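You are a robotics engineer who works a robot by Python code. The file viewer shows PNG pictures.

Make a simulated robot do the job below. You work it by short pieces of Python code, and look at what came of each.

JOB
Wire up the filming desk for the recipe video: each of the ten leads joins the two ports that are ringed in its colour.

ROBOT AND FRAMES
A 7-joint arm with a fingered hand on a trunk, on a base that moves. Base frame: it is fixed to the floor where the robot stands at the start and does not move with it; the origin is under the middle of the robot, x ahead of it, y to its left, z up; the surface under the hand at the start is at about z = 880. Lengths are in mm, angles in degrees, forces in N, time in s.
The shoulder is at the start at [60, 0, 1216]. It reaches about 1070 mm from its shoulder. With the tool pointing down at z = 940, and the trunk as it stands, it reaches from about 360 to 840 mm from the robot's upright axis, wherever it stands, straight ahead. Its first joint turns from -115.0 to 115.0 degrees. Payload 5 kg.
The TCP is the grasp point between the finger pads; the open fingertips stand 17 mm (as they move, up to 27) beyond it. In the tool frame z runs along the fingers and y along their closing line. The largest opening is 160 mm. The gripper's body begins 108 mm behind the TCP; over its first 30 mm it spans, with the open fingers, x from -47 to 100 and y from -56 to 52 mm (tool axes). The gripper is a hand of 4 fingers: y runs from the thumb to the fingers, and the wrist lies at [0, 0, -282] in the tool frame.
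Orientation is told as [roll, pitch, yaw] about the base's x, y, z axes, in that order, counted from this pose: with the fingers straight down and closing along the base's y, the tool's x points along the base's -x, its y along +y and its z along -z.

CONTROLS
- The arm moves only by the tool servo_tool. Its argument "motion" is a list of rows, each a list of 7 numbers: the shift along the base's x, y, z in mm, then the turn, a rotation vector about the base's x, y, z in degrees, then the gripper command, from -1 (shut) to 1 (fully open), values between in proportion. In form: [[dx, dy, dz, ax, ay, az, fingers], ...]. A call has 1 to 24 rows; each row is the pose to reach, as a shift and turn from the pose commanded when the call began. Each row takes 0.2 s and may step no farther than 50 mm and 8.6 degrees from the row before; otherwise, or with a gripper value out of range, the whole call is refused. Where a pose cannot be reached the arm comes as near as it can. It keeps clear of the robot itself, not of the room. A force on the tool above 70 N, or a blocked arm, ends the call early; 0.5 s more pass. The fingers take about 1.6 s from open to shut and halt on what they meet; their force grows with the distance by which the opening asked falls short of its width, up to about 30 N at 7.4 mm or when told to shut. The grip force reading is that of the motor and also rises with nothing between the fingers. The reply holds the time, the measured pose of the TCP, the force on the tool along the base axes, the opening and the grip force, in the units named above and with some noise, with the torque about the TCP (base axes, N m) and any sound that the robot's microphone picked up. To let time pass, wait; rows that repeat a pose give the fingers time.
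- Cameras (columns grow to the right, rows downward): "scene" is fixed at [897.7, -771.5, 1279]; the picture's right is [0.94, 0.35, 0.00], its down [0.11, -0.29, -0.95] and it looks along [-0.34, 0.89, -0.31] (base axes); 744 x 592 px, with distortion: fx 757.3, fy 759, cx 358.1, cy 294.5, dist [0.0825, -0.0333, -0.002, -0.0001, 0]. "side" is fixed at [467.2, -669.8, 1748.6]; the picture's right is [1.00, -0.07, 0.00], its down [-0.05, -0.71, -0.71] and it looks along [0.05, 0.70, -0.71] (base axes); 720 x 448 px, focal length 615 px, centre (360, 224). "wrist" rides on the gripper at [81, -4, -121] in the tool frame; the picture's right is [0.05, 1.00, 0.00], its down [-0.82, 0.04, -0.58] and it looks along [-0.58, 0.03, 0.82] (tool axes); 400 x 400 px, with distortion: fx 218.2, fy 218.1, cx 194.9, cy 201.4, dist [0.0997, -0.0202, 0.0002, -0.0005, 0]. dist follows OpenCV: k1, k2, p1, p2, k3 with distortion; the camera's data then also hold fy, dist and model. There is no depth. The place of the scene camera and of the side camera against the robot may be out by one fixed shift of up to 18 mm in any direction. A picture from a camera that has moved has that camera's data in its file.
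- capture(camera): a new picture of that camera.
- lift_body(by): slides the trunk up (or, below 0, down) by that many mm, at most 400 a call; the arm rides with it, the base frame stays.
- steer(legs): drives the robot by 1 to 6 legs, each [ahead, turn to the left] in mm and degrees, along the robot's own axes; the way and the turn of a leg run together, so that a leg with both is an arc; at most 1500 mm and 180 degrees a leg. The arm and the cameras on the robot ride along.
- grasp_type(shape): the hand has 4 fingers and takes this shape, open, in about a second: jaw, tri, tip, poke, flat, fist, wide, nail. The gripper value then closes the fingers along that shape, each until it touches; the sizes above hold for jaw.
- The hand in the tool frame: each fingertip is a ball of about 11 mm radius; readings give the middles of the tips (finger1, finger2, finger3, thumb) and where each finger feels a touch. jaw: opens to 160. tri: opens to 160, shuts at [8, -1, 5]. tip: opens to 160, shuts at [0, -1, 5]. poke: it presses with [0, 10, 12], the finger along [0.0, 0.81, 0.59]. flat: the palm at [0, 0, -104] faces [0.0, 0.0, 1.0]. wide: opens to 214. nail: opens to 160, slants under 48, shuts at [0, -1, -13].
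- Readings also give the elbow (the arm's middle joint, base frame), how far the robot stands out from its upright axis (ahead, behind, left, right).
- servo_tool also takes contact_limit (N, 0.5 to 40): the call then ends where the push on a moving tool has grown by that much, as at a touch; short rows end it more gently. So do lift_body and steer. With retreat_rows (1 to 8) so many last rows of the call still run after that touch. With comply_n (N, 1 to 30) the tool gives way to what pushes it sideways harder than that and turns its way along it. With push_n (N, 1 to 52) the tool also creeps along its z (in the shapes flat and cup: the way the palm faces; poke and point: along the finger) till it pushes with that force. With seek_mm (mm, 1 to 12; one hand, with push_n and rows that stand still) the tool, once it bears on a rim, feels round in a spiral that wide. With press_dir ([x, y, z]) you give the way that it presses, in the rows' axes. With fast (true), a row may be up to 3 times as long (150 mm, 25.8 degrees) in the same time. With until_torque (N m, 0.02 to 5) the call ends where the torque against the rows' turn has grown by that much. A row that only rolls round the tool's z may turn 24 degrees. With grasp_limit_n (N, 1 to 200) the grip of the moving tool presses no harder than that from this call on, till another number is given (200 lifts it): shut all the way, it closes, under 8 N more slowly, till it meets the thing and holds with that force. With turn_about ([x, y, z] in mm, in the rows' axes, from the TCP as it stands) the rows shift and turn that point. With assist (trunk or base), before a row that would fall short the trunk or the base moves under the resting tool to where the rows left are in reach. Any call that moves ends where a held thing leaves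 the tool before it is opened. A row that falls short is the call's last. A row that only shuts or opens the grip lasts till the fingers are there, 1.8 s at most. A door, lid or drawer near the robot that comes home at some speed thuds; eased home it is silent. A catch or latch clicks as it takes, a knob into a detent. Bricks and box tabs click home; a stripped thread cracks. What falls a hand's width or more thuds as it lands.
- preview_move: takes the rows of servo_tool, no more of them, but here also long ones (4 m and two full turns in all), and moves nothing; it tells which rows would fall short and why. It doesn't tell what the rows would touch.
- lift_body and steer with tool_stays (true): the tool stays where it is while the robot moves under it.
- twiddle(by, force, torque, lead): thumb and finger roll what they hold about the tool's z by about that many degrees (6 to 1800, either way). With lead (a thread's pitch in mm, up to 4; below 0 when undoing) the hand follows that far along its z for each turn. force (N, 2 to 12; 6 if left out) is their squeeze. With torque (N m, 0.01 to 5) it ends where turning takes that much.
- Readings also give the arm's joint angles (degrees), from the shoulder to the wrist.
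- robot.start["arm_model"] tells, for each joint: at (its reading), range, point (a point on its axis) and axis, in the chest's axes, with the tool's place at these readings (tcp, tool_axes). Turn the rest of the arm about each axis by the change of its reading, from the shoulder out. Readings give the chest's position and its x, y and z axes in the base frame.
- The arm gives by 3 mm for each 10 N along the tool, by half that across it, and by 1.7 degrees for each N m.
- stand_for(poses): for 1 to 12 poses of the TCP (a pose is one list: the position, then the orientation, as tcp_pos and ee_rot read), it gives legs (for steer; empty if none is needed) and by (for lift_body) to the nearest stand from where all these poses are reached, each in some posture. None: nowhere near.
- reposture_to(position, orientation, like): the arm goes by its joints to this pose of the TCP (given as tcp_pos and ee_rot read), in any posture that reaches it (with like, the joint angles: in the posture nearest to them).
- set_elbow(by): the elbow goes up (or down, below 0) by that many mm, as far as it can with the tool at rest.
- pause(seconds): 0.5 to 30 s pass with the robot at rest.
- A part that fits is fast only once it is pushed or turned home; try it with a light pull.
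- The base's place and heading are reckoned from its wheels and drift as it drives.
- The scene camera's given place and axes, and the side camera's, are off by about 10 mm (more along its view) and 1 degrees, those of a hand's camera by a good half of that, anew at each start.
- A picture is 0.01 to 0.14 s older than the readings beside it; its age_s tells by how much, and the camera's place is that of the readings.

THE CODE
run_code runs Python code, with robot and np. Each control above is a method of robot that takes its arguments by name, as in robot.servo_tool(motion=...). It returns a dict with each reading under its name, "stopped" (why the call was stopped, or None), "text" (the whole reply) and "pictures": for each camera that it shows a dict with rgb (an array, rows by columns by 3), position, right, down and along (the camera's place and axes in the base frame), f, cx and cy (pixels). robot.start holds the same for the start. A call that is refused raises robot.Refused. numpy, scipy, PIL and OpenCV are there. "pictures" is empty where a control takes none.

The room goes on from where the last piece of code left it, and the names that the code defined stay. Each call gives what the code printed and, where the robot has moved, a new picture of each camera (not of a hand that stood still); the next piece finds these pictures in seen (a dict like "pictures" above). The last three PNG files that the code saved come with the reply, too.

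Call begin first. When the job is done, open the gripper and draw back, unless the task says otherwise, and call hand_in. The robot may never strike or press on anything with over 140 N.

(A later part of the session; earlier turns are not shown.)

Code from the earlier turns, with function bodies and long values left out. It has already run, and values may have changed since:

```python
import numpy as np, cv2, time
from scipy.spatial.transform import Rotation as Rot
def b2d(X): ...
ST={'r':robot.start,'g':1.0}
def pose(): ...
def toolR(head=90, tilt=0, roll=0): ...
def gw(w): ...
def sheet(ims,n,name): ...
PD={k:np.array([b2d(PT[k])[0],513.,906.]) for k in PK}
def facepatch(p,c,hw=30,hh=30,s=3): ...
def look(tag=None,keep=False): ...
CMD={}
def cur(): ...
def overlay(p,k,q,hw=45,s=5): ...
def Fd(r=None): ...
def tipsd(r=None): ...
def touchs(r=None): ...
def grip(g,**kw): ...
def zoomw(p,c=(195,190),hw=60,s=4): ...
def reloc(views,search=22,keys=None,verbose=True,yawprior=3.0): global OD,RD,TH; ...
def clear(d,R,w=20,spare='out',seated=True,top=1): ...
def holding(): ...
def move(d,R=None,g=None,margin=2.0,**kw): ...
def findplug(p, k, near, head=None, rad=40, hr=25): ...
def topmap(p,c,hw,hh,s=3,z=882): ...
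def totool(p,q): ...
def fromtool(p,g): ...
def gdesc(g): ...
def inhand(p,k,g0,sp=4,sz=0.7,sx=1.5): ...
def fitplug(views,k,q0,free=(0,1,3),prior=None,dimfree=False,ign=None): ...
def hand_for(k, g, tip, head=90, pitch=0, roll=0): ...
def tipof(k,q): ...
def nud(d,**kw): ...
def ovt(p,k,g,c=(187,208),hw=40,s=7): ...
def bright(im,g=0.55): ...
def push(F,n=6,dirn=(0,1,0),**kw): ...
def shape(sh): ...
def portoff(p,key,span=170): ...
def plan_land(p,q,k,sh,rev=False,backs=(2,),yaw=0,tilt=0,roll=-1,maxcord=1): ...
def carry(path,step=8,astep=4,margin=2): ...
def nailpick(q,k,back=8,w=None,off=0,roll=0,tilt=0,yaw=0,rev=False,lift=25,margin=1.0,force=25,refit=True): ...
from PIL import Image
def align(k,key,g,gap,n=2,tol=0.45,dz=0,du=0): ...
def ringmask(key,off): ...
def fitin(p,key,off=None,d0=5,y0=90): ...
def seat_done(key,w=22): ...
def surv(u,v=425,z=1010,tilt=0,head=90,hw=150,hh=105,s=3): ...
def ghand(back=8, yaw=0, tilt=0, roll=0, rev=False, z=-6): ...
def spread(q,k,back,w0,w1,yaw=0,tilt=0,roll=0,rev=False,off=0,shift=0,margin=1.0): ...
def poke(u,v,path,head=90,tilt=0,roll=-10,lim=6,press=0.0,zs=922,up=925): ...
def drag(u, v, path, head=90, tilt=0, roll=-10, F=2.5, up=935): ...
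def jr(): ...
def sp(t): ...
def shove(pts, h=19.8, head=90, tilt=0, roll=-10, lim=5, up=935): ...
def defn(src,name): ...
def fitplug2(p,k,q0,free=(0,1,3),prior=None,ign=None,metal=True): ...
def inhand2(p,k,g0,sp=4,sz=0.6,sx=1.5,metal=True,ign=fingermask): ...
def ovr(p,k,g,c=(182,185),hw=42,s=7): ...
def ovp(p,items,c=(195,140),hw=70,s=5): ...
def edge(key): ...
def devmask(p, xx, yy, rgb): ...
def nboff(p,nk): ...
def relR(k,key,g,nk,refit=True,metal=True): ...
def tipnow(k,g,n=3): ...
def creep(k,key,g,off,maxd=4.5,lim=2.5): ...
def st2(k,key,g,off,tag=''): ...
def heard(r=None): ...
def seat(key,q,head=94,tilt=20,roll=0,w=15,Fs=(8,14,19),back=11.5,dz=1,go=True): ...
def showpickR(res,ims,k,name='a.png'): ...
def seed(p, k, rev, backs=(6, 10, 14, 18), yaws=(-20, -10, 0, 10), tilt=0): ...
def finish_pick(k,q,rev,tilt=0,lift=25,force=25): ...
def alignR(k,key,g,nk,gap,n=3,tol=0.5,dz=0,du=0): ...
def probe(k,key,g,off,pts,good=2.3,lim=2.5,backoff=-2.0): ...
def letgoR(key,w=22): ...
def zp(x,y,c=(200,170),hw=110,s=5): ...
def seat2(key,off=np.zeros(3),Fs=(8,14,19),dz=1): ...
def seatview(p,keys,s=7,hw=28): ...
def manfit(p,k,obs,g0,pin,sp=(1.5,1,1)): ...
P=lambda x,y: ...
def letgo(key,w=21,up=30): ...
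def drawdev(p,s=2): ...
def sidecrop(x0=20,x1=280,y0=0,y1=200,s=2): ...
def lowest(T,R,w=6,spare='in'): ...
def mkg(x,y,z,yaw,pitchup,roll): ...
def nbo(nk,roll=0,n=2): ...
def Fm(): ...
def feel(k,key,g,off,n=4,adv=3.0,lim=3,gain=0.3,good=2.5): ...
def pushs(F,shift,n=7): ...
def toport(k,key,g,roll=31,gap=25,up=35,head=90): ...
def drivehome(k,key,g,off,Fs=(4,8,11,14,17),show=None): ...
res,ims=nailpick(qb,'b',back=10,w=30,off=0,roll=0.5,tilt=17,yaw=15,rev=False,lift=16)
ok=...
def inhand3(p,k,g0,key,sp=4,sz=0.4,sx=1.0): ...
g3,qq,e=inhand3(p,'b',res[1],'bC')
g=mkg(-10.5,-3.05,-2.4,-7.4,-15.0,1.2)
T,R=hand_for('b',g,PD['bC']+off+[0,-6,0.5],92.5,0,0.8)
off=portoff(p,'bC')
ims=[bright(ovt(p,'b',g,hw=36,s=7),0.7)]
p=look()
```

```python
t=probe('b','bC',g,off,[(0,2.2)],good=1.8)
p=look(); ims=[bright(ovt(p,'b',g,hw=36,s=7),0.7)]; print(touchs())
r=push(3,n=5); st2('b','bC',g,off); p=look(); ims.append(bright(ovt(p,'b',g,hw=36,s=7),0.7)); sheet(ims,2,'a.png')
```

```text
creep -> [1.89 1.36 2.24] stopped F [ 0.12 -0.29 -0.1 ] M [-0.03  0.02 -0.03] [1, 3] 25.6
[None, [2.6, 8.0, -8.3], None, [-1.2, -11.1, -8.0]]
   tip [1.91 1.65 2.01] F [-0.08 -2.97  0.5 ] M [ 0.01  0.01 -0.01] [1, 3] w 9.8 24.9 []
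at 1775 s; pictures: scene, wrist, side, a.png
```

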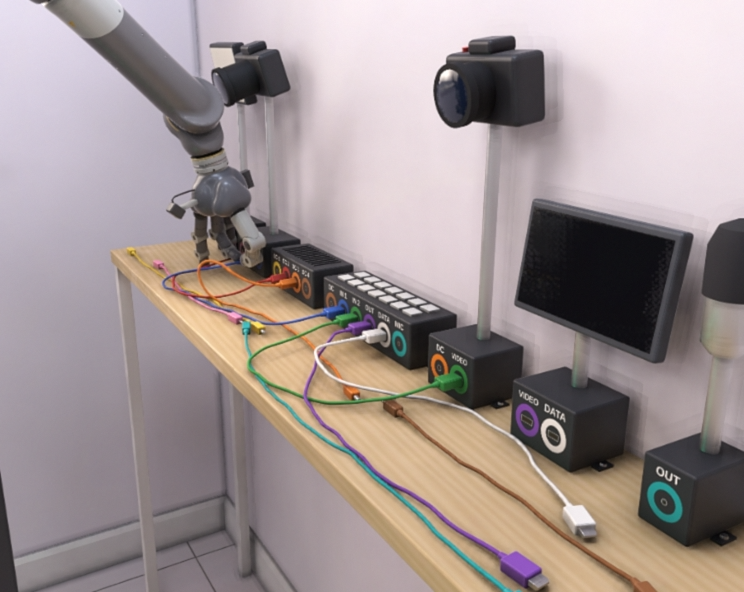

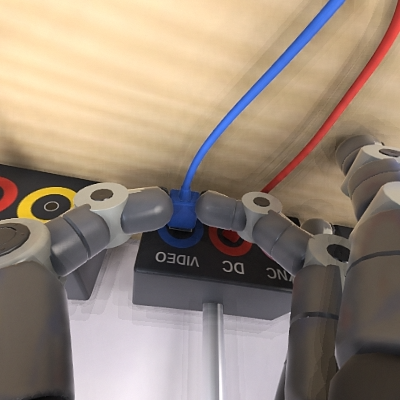

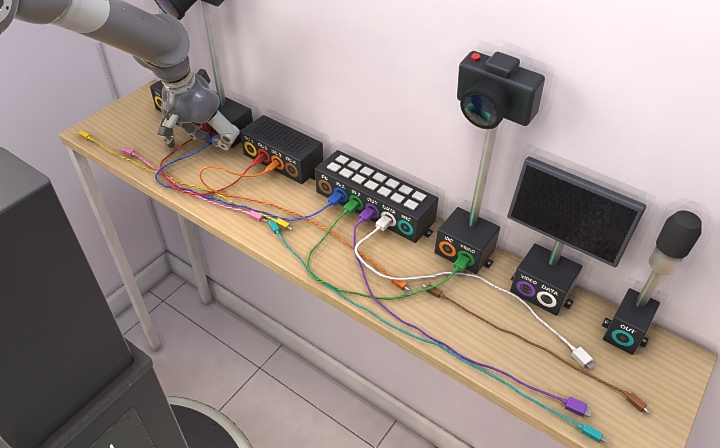

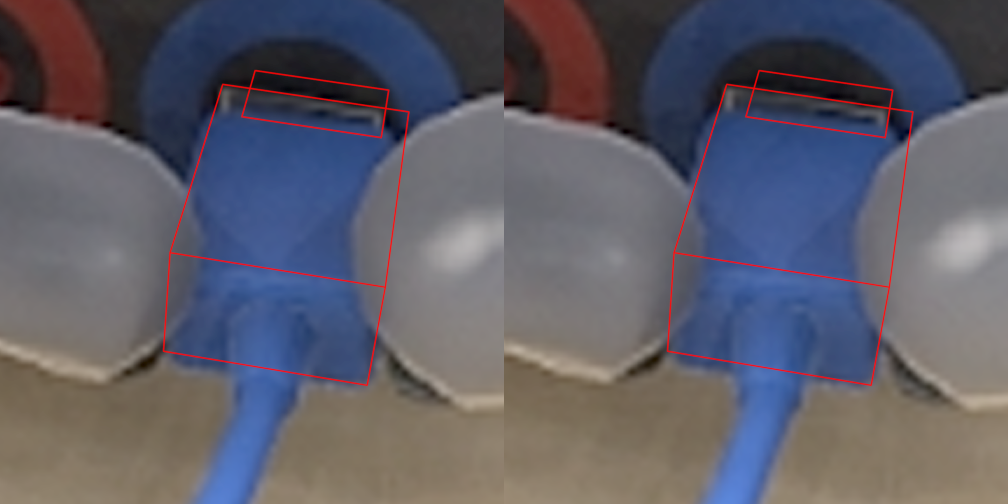

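```python
g4=mkg(-10.5,-2.8,-0.8,-6.4,-18,1.0)
for sz in (0.6,1.5):
    g3,qq,e=inhand3(p,'b',g4,'bC',sp=5,sz=sz,sx=1.0); print(gdesc(g3),e,qq,tipof('b',qq)-PD['bC']-off)
print(ST['r']['fingertips'],portoff(p,'bC'))
sheet([bright(ovt(p,'b',g3,hw=36,s=7),0.7),bright(cv2.resize(facepatch(p,PD['bC'],20,20,12),(504,504)),0.7)],2,'a.png')
```

```text
centre(tool) [-10.11  -2.24  -1.15] yaw -3.4 pitchup -15.4 roll 1.7 0.11714766781472352 [-114.6   491.78  910.42   96.48   -0.32    0.45] [-0.36  1.34  0.49]
centre(tool) [-10.38  -2.27  -0.78] yaw -3.5 pitchup -15.1 roll 1.6 0.11622410486292646 [-114.61  492.14  910.13   96.42   -0.      0.39] [-0.35  1.71  0.33]
[[29.6, 94.7, 5.2], [-0.4, 15.2, -11.0], [-29.5, 95.3, 4.4], [-0.1, -20.4, -14.1]] [ 1.35 -0.9   0.  ]
at 1775 s; pictures: a.png
```

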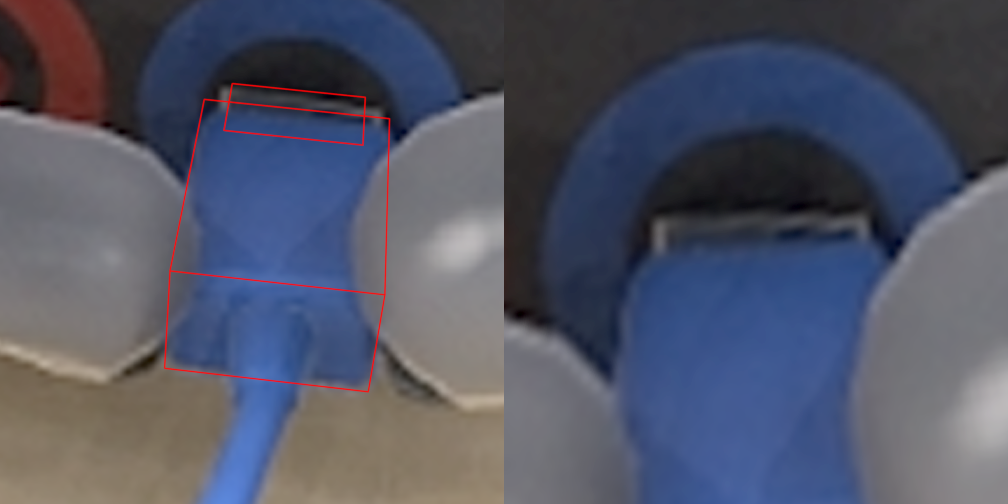

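```python
g=g3
show=lambda p: bright(ovt(p,'b',g,hw=36,s=6),0.7)
hh,ims=drivehome('b','bC',g,off,Fs=(7,11),show=show); sheet(ims,2,'a.png')
p=look(); g3,qq,e=inhand3(p,'b',g,'bC',sp=5,sz=0.6,sx=1.0); print(gdesc(g3),e,qq,tipof('b',qq)-PD['bC']-off,touchs())
```

```text
7 tip [-1.39  3.86  0.54] F [-0.59 -4.99  0.5 ] M [0.05 0.04 0.01] [1, 3] w 9.8 24.9 []
  11 tip [-0.02  5.31  0.11] F [ -0.01 -10.56   1.6 ] M [0.04 0.1  0.09] [1, 3] w 9.9 24.4 []
centre(tool) [-10.13  -1.98  -0.54] yaw -2.7 pitchup -15.6 roll 1.7 0.10687997119927393 [-114.47  495.53  909.67   97.25   -0.72    0.36] [-0.54  5.05 -0.42] [None, [2.2, 8.6, -8.9], None, [-0.1, -10.4, -9.3]]
at 1778 s; pictures: scene, wrist, side, a.png
```

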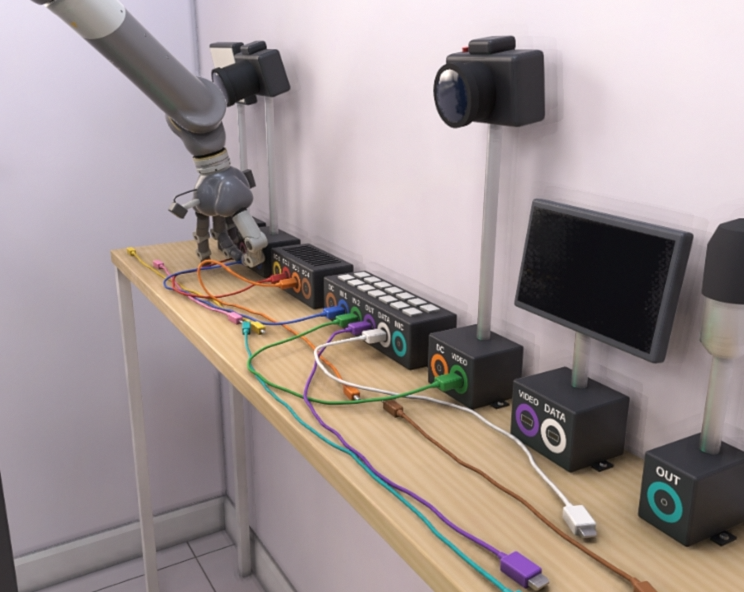

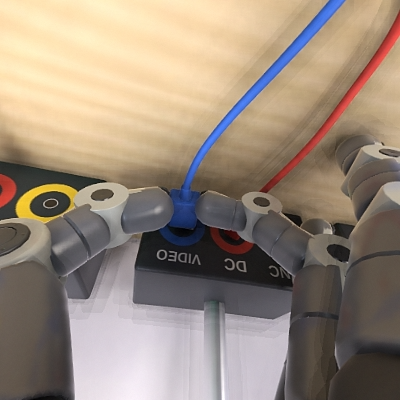

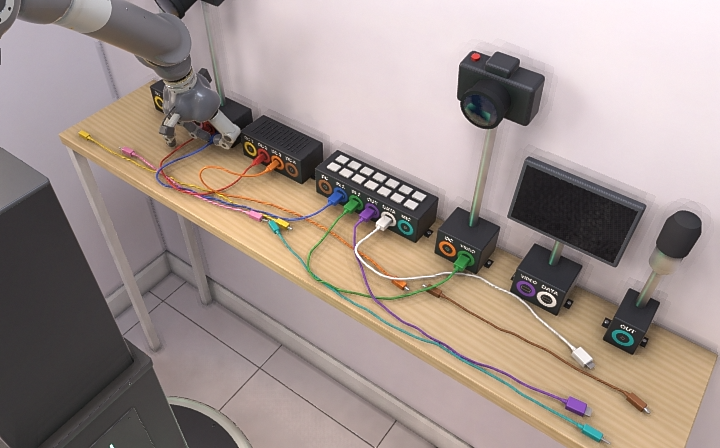

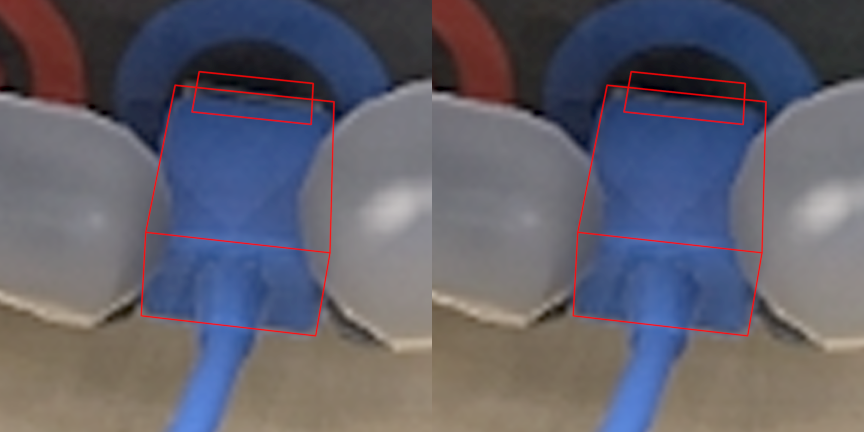

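```python
print(clear(b2d(ST['r']['tcp_pos']),pose()[1],10,'in',top=4),tipsd().round(1).tolist())
r=pushs(14,[-1.6,0,0.4],n=7); hh=heard(r); st2('b','bC',g,off); print(touchs())
p=look(); g3,qq,e=inhand3(p,'b',g3,'bC',sp=5,sz=0.6,sx=1.0); print(gdesc(g3),e,qq,tipof('b',qq)-PD['bC']-off,hh)
print(clear(b2d(ST['r']['tcp_pos']),pose()[1],10,'in',top=4))
sheet([bright(ovt(p,'b',g3,hw=50,s=6),0.7)],1,'a.png')
```

```text
[(0.2, 'finger', 'plugrC'), (0.9, 'wrist', 'lens1'), (5.5, 'f3', 'cam1'), (15.6, 'thumb', 'power')] [[-203.4, 442.8, 890.2], [-130.3, 480.8, 916.5], [-214.4, 498.6, 906.1], [-95.2, 485.8, 920.7]]
   tip [-1.73  6.28  0.62] F [  2.76 -13.33   2.3 ] M [0.11 0.08 0.08] [1, 3] w 9.9 25.0 []
[None, [1.9, 8.0, -8.8], None, [-1.0, -10.6, -7.9]]
centre(tool) [-9.94 -2.29 -0.3 ] yaw -3.8 pitchup -16.4 roll 1.5 0.11760455814022265 [-115.87  496.43  909.9    96.21   -1.44    0.34] [-1.52  6.   -0.48] False
[(-0.6, 'finger', 'plugrC'), (-0.5, 'wrist', 'lens1'), (4.4, 'f3', 'cam1'), (14.8, 'thumb', 'power')]
at 1780 s; pictures: scene, wrist, side, a.png
```

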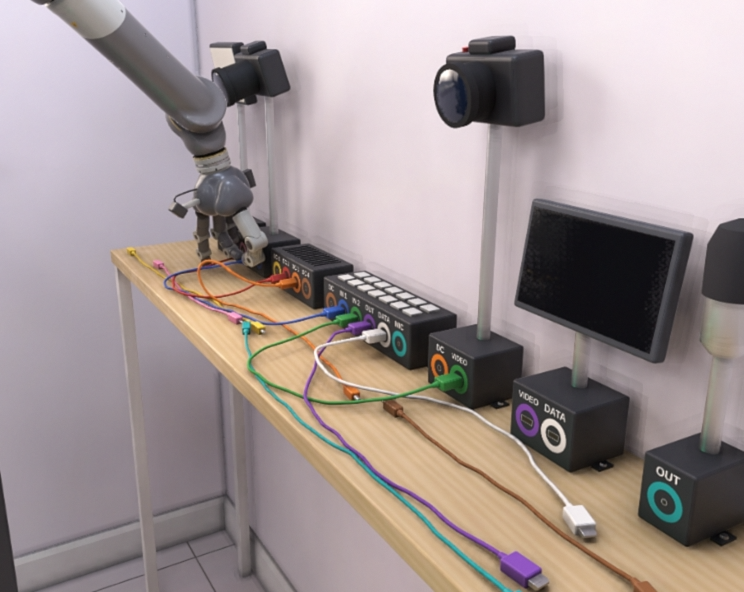

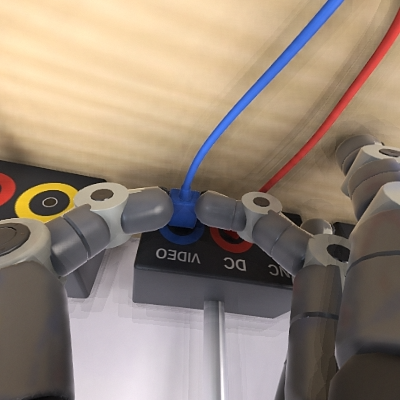

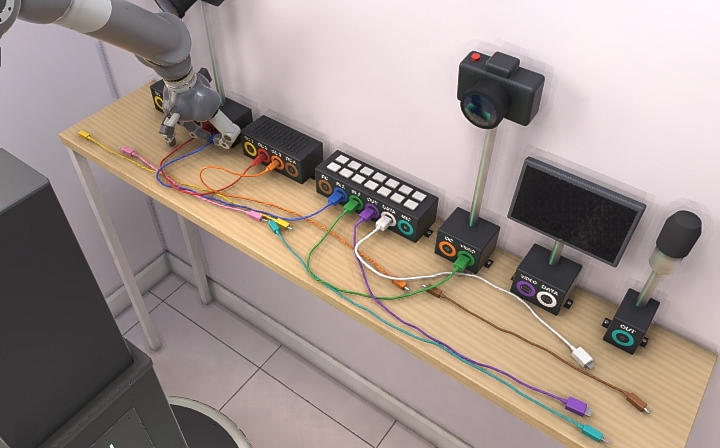

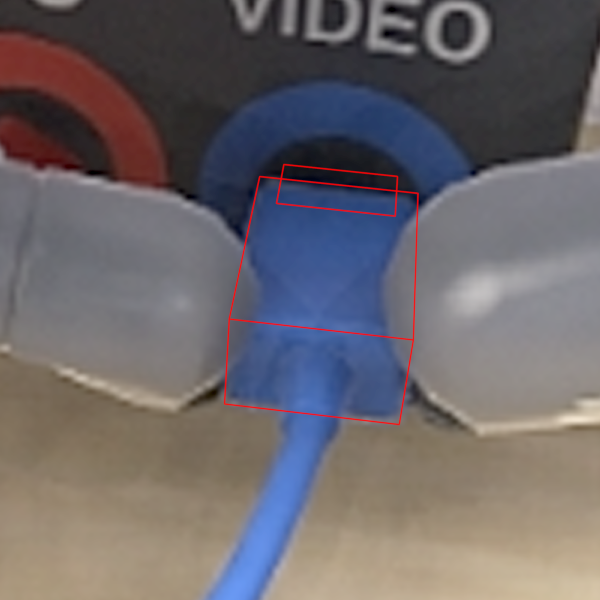

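```python
push(1,n=5); F=Fd(); nud(np.clip([F[0]*0.3,0,F[2]*0.35],-1.5,1.5),step=1); print(Fd())
grip(gw(26),grasp_limit_n=200); print(touchs(),Fd())
nud([0,-8,4],step=3); nud([0,-16,26],step=8); print(Fd(),touchs())
move([-117,445,950],toolR(92,18)); p=look(); q,dep,e=fitin(p,'bC',d0=6,y0=95); print(q,dep,e)
sheet([bright(overlay(p,'b',q,36,7),0.8)]+seatview(p,['rC'],hw=36),2,'a.png')
```

```text
[ 2.49 -1.82  1.  ]
[None, [-6.0, 37.3, -8.5], None, None] [ 0.82 -0.35 -1.  ]
[0.26 0.62 0.7 ] None
[-115.36  497.42  908.92   93.64    3.4     3.02] 7.956593183104701 0.19026138133934176
at 1786 s; pictures: scene, wrist, side, a.png
```

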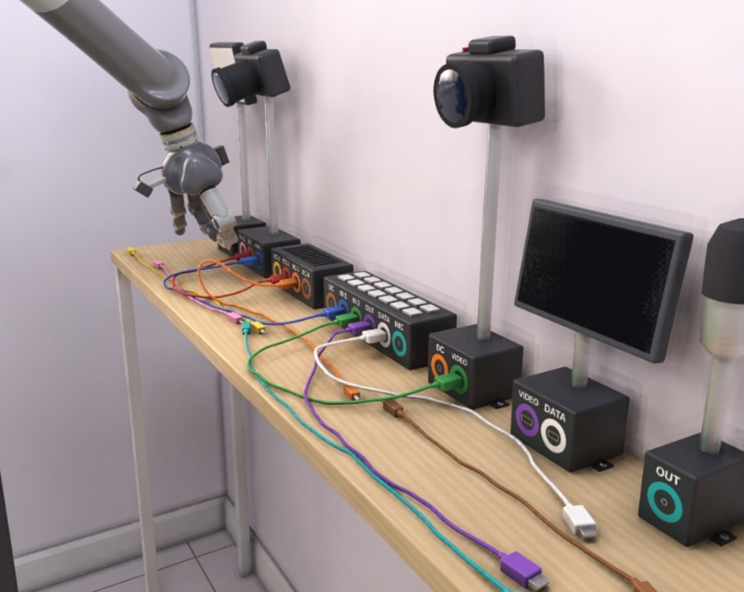

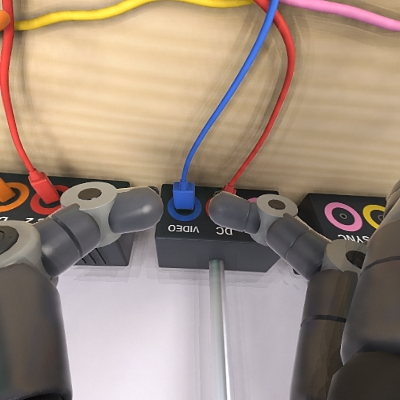

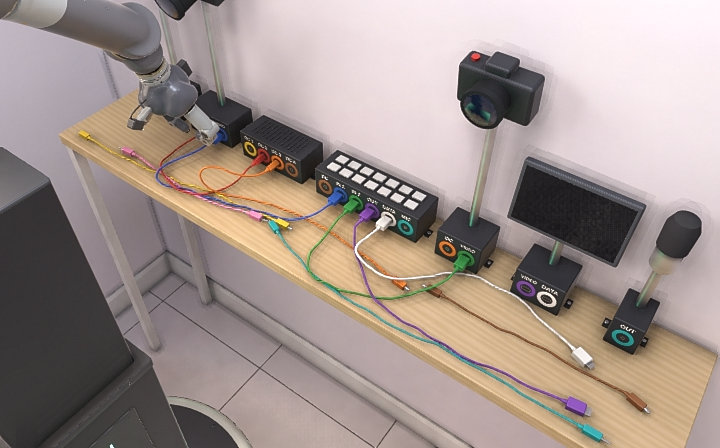

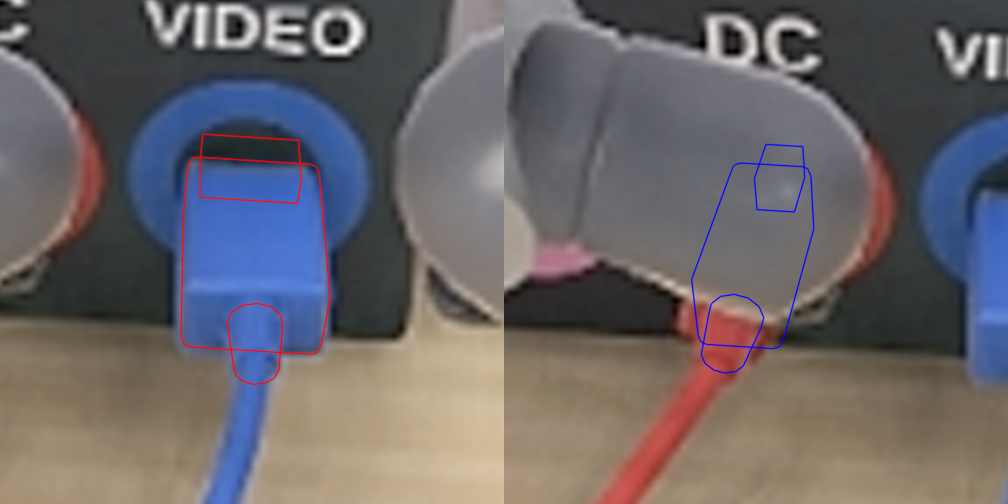

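```python
ok,ims=seat('bC',q,head=93,tilt=20,roll=5)
print(ok); sheet([cv2.resize(zoomw(a,(187,208),60,4),(400,400)) for a in ims],3,'a.png')
```

```text
clear start [(8.7, 'finger', 'plugrC'), (21.0, 'f3', 'light')] end [(6.0, 'f3', 'cam1'), (8.5, 'finger', 'plugrC'), (31.1, 'f3', 'light')]
plug [-116.   495.9  909.9   92.4   -0.3   -0.1] depth 6.1 0.14 off [ 0.22 -0.41  0.  ]
shut 0.0 [-0.72 -1.15 -0.9 ] [None, [-2.8, 1.7, 6.6], None, [-2.7, -3.5, 7.4]]
axis [-115.77  467.06  915.6 ] [ 0.78 -1.83  0.2 ]
8 [-117.23  468.44  915.  ] [-0.17 -8.85  0.3 ] [] [1, 3]
14 [-116.14  471.62  915.2 ] [ -0.24 -13.53  -0.1 ] ['heard: snap'] [1, 3]
True
at 1802 s; pictures: scene, wrist, side, a.png
```

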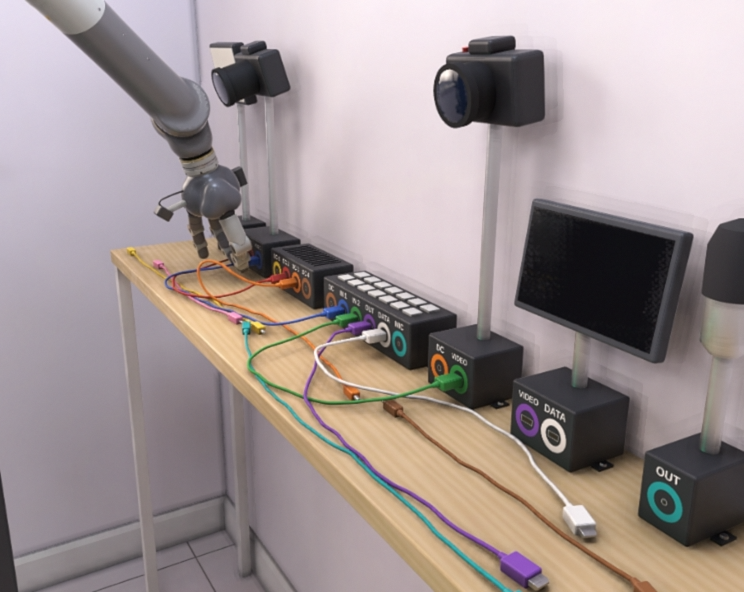

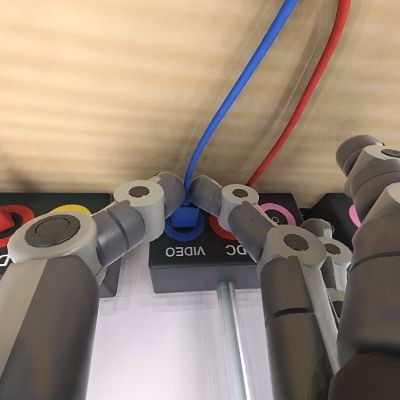

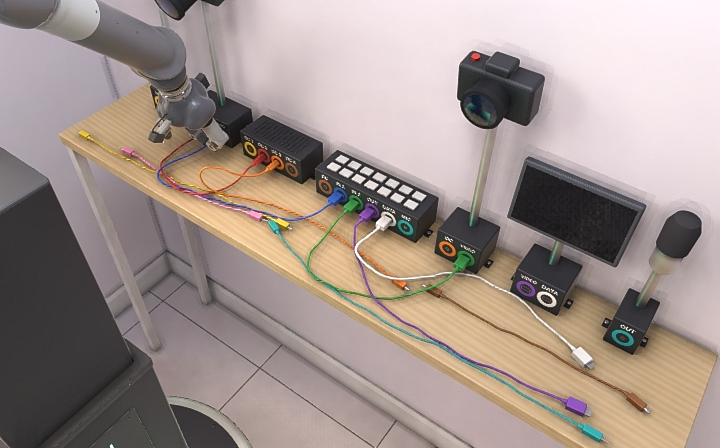

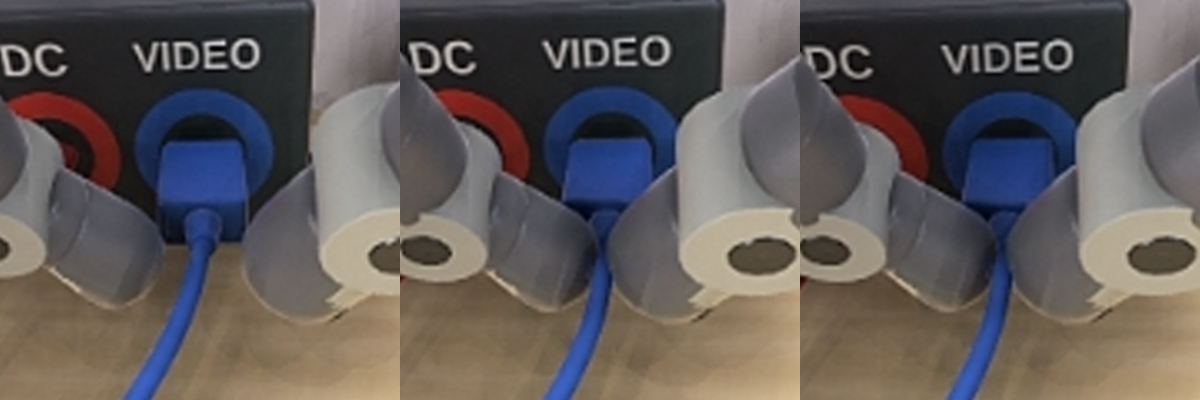

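```python
p,q=seat_done('bC',w=15)
move([-117,420,985],toolR(90,10)); move([-117,395,1005],toolR(90)); shape('nail')
p1,m1=surv(-270,395,1005,hw=170); Image.fromarray(m1).save('a.png')
move([-60,395,1005]); p2,m2=surv(40,400,1005,hw=170); Image.fromarray(m2).save('b.png')
```

```text
seated fit [-116.89  500.56  909.46   87.04    1.53   -2.14] depth 9.9 of 9 0.17
reloc [ 0.89 -0.59 -0.05] ['yL', 'pL', 'pC', 'rC'] rms 0.06 base [ 39.87 -73.3  180.06]
reloc [-1.36  0.68  0.18] ['yP', 'rP', 'oP', 'nP', 'nS'] rms 0.08 base [ 39.43 -73.93 179.88]
at 1812 s; pictures: scene, wrist, side, a.png, b.png
```

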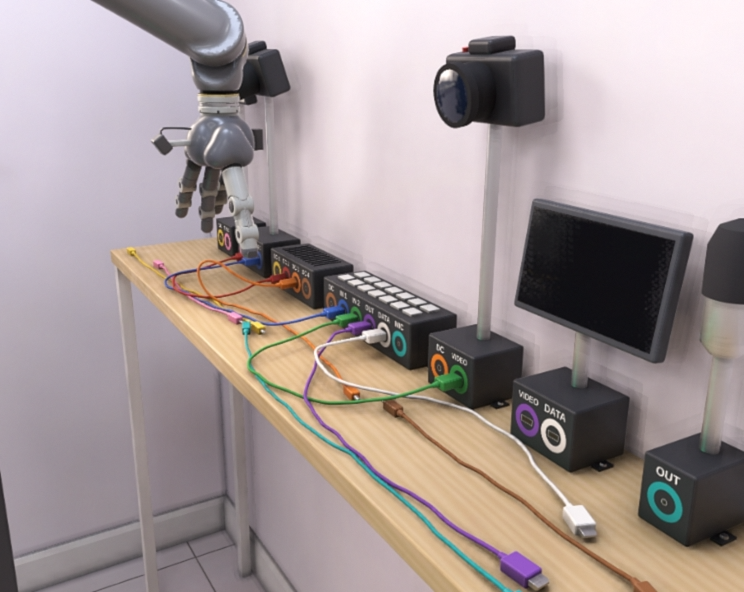

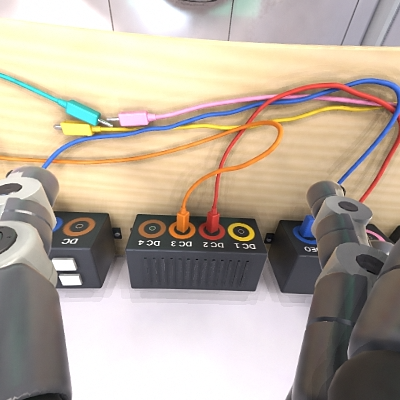

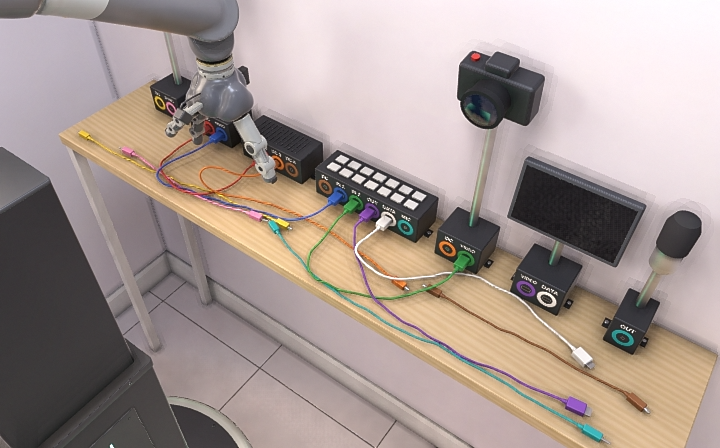

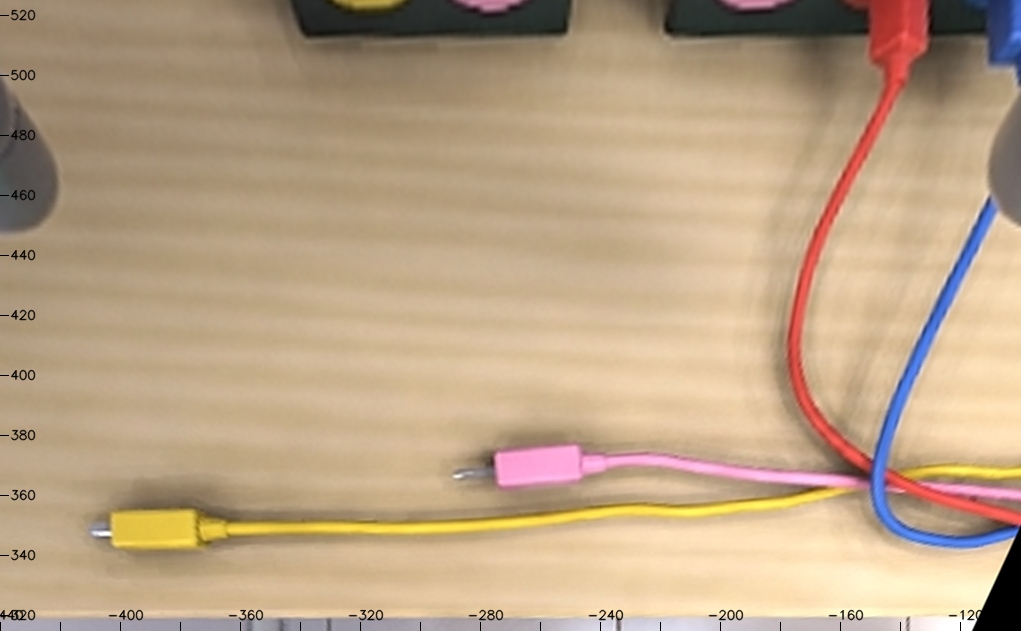

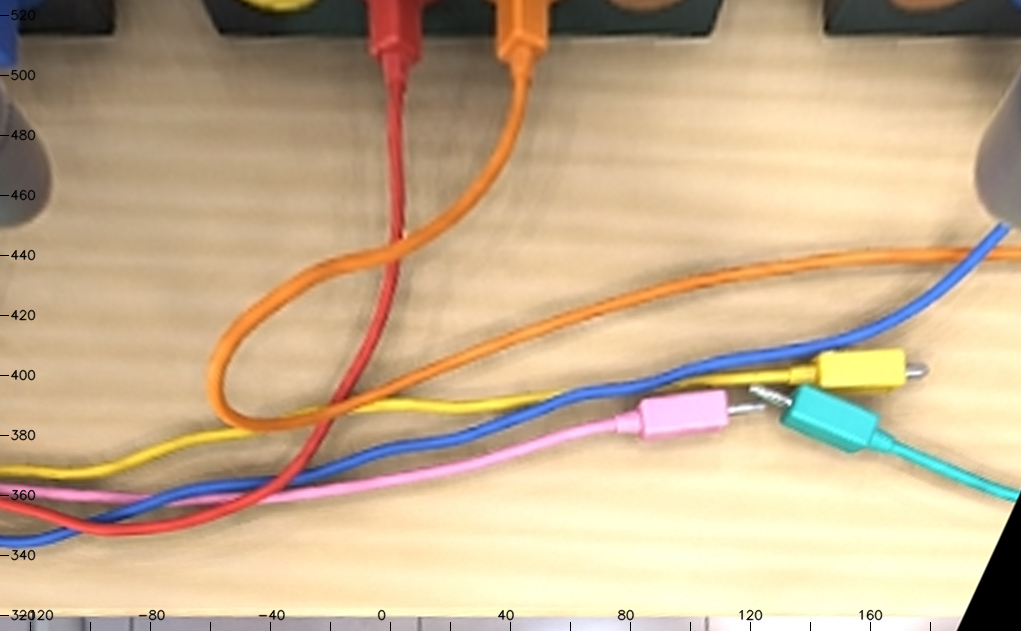

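```python
move([-60,395,1005]); move([-290,380,975])
shove([(-303,368),(-300,355),(-285,343),(-262,340),(-245,341)],tilt=0,up=945)
move([-270,395,985],toolR(90)); shape('nail'); p=look(); reloc(p); Image.fromarray(topmap(p,[-290,400],150,90,3)).save('a.png')
```

```text
down: ball [-302.03  367.08   20.04] False
    [-298.73  354.64   20.24] [-0.35  0.1   0.  ] None
    [-283.55  342.76   20.54] [-0.48 -0.67 -0.2 ] None
    [-260.93  339.09   21.04] [ 0.38  0.33 -0.5 ] None
    [-242.84  340.1    20.54] [-1.08 -0.27  0.3 ] None
reloc [ 1.2   0.45 -0.04] ['yL', 'pL', 'pC', 'rC'] rms 0.05 base [ 38.65 -74.18 179.92]
at 1830 s; pictures: scene, wrist, side, a.png
```

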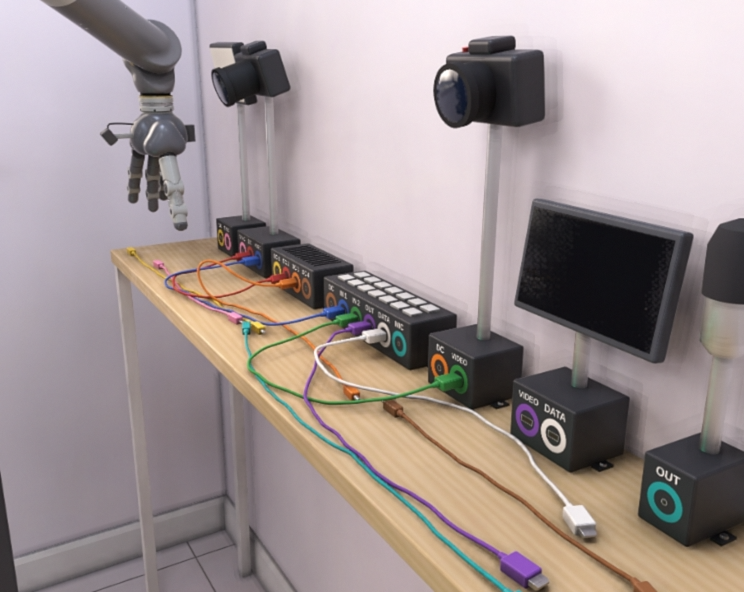

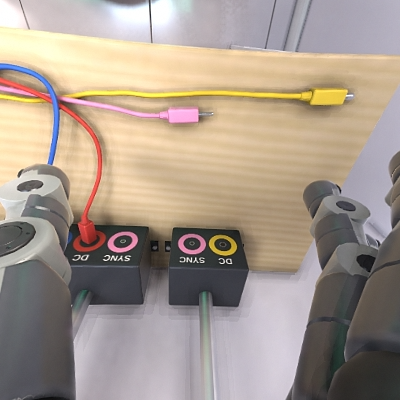

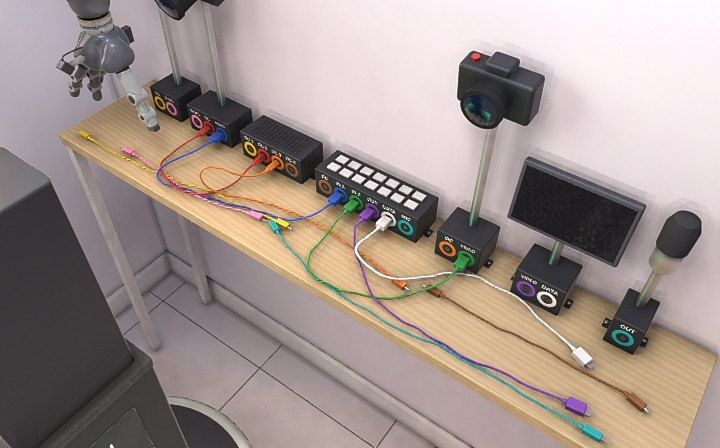

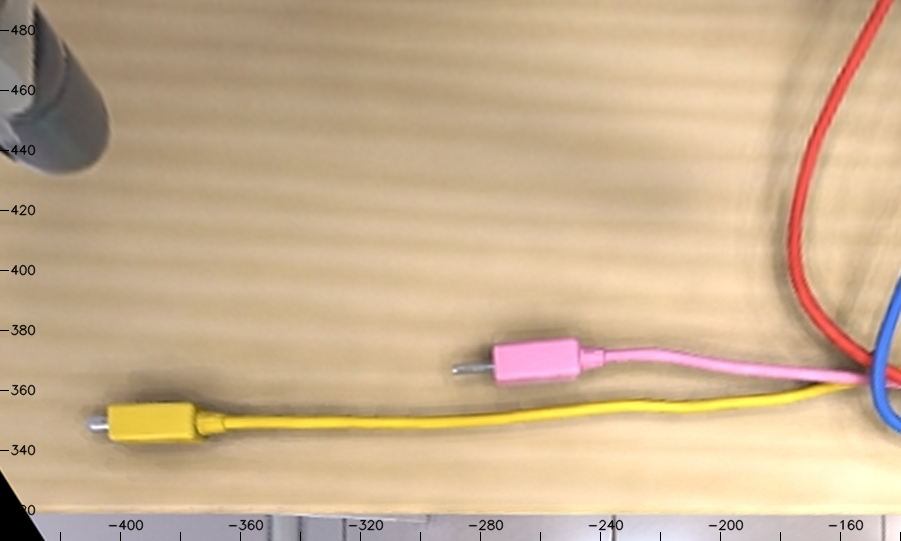

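```python
move([-300,375,960]); shape('poke'); grip(1)
poke(-303,368,[(2,-13),(16,-26),(40,-28),(58,-27)],press=0.5)
move([-270,395,985],toolR(90)); shape('nail'); p=look(); reloc(p); Image.fromarray(topmap(p,[-290,400],150,90,3)).save('a.png')
```

```text
down: ball [-301.9  367.5   15.7] None
    [-299.44  355.27   15.9 ] [-0.08 -0.07  0.3 ] None
    [-284.93  344.65   15.1 ] [ 0.98 -0.22  1.2 ] None
    [-260.64  340.45   15.8 ] [ 0.17 -0.51 -1.4 ] None
    [-244.1   340.67   15.  ] [-0.46  0.53  0.8 ] None
reloc [-0.63 -0.57 -0.12] ['yL', 'pL', 'pC', 'rC'] rms 0.23 base [ 40.52 -73.03 180.05]
at 1847 s; pictures: scene, wrist, side, a.png
```

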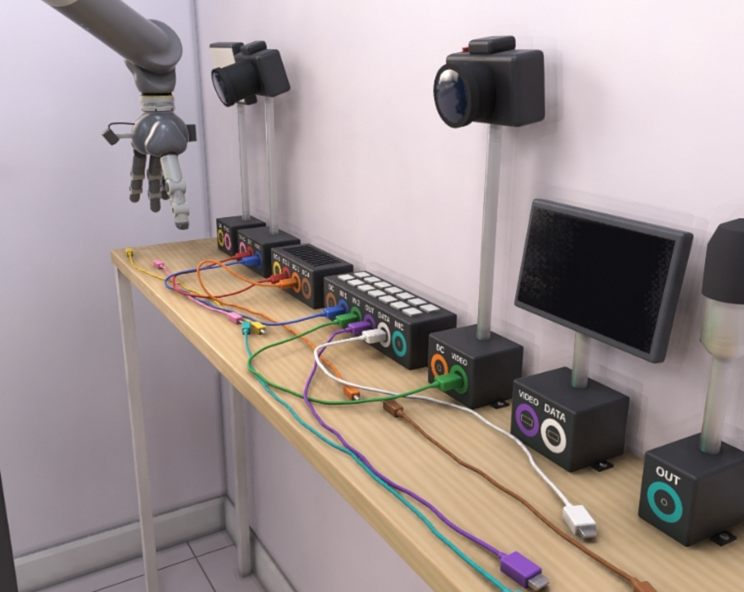

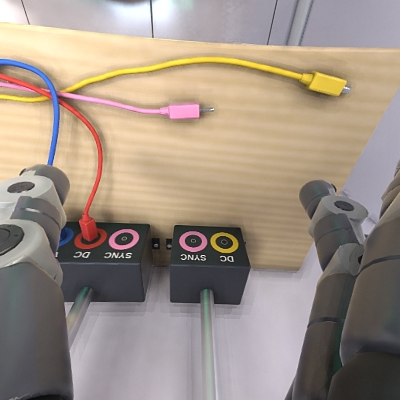

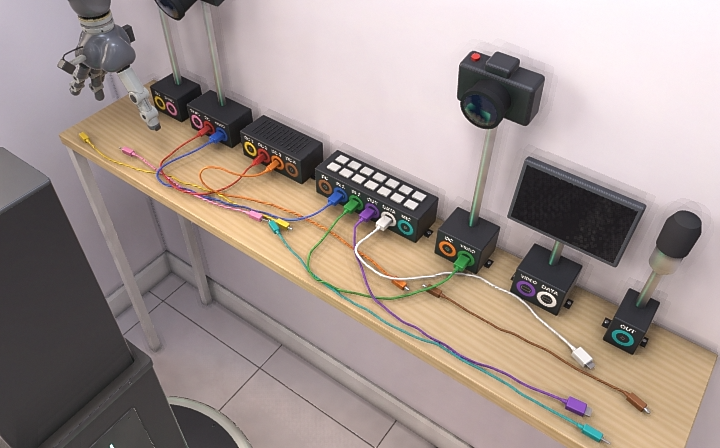

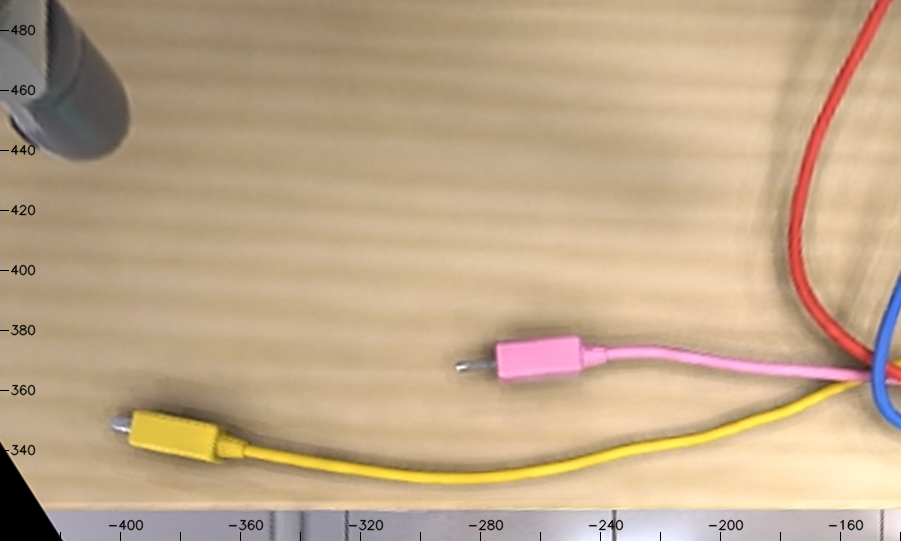

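```python
qp,e,sc=findplug(p,'p',(-261,370),182,rad=20); print(qp,e)
L,im=plan_land(p,qp,'p','nail',True,(9,8,10),yaw=0,tilt=-13,roll=2.5)
grip(gw(21),grasp_limit_n=200); move([-260,368,990],toolR(45)); move([-255,368,950],toolR(2,-13,2.5)); print(jr())
res,ims=nailpick(qp,'p',back=9.5,w=21,off=1.5,roll=2.5,tilt=-13,yaw=0,rev=True,lift=22)
showpickR(res,ims,'p')
```

```text
[-260.94  369.68  885.7   184.99    0.      0.  ] 0.11746610249277718
landing {'back': 8, 'w': 15.9, 'off': 0.0} cord gap 2.0 plug gap 4.0 swept [0. 0.] (13.1, 'f3', 'cam1')
([280.0, -180.0], [62.8, 13.5, -5.8, 114.3, 2.8, 55.2, -6.6])
refit [-0.47  1.36] 0.5 0.21
down [-253.33  371.79  881.5 ] F [ 0.02 -0.64  4.1 ] tips [26.13 13.88 11.11 14.76] [None, None, None, -14.9]
shut 6.3 25.1 [None, [-0.7, 3.8, -11.1], [-31.5, 117.8, -2.1], [0.6, -7.8, -12.5]]
on desk: centre(tool) [ 8.05 -2.2  -4.83] yaw -179.1 pitchup -12.7 roll 2.9 0.20
lifted : centre(tool) [ 9.85 -1.87 -7.48] yaw -179.7 pitchup -2.0 roll 2.1 0.15 w 5.8 [None, [-0.1, 5.0, -11.7], None, [-0.2, -6.9, -13.8]]
at 1866 s; pictures: scene, wrist, side, a.png
```

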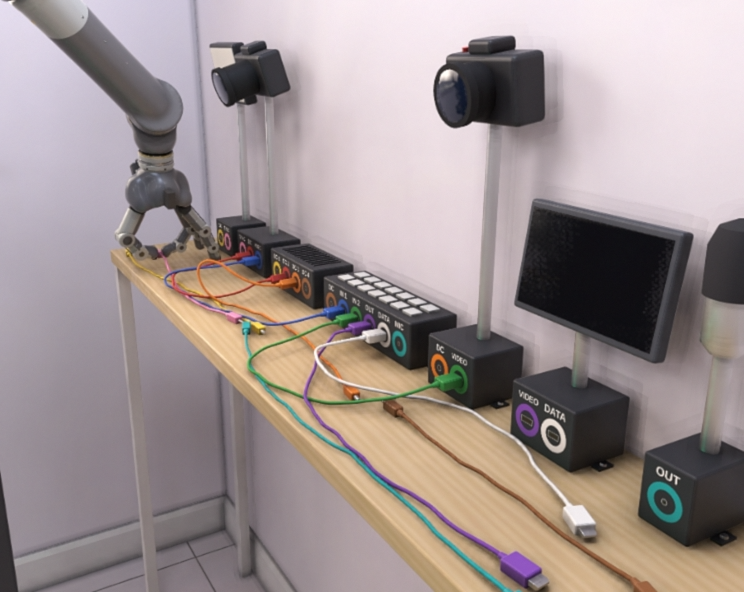

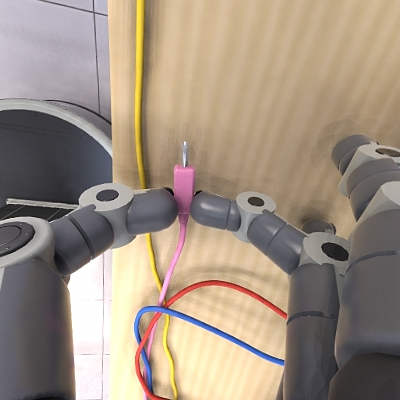

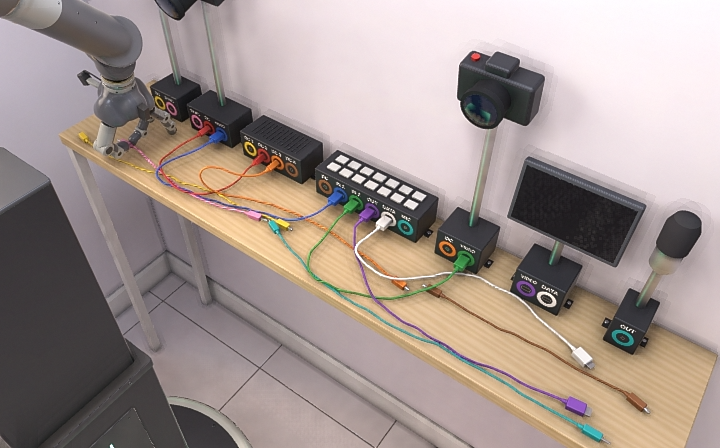

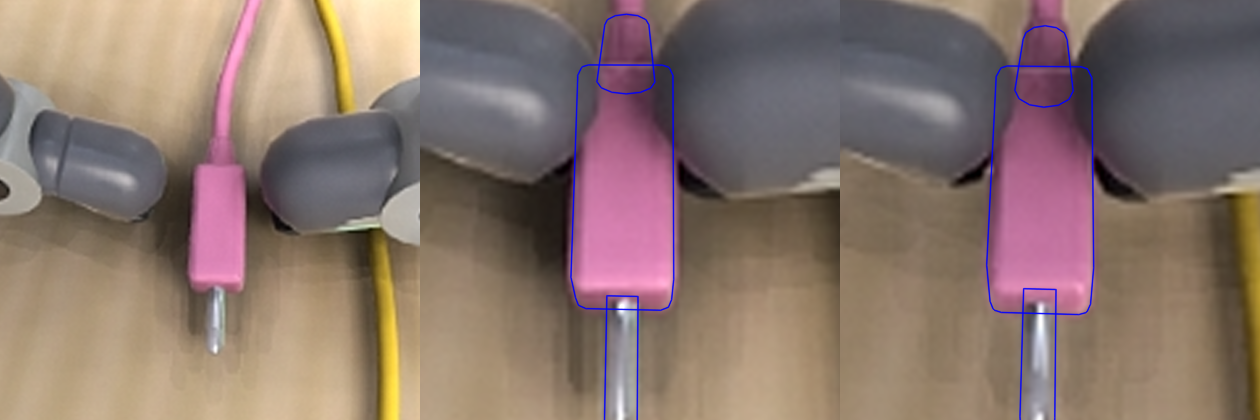

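```python
g=mkg(8.4,-2.1,-4.7,-179.3,-14,2.7); R=CMD['R']; ims=[]
for d in([-330,372,912],[-425,372,925],[-440,374,1010],[-440,376,1100]):
    r=move(d,R,step=10,contact_limit=3); print(d,Fd(),ST['r']['grip_width'],r['stopped']); ims.append(sidecrop(40,340,60,260))
    if r['stopped'] or not holding(): break
sheet(ims,2,'a.png')
```

```text
[-330, 372, 912] [ 0.32 -0.52  0.  ] 5.8 None
[-425, 372, 925] [ 0.34 -0.24  0.6 ] 5.8 None
[-440, 374, 1010] [-0.89 -0.5  -0.3 ] 5.8 None
[-440, 376, 1100] [0.76 0.65 0.2 ] 5.8 None
at 1881 s; pictures: scene, wrist, side, a.png
```

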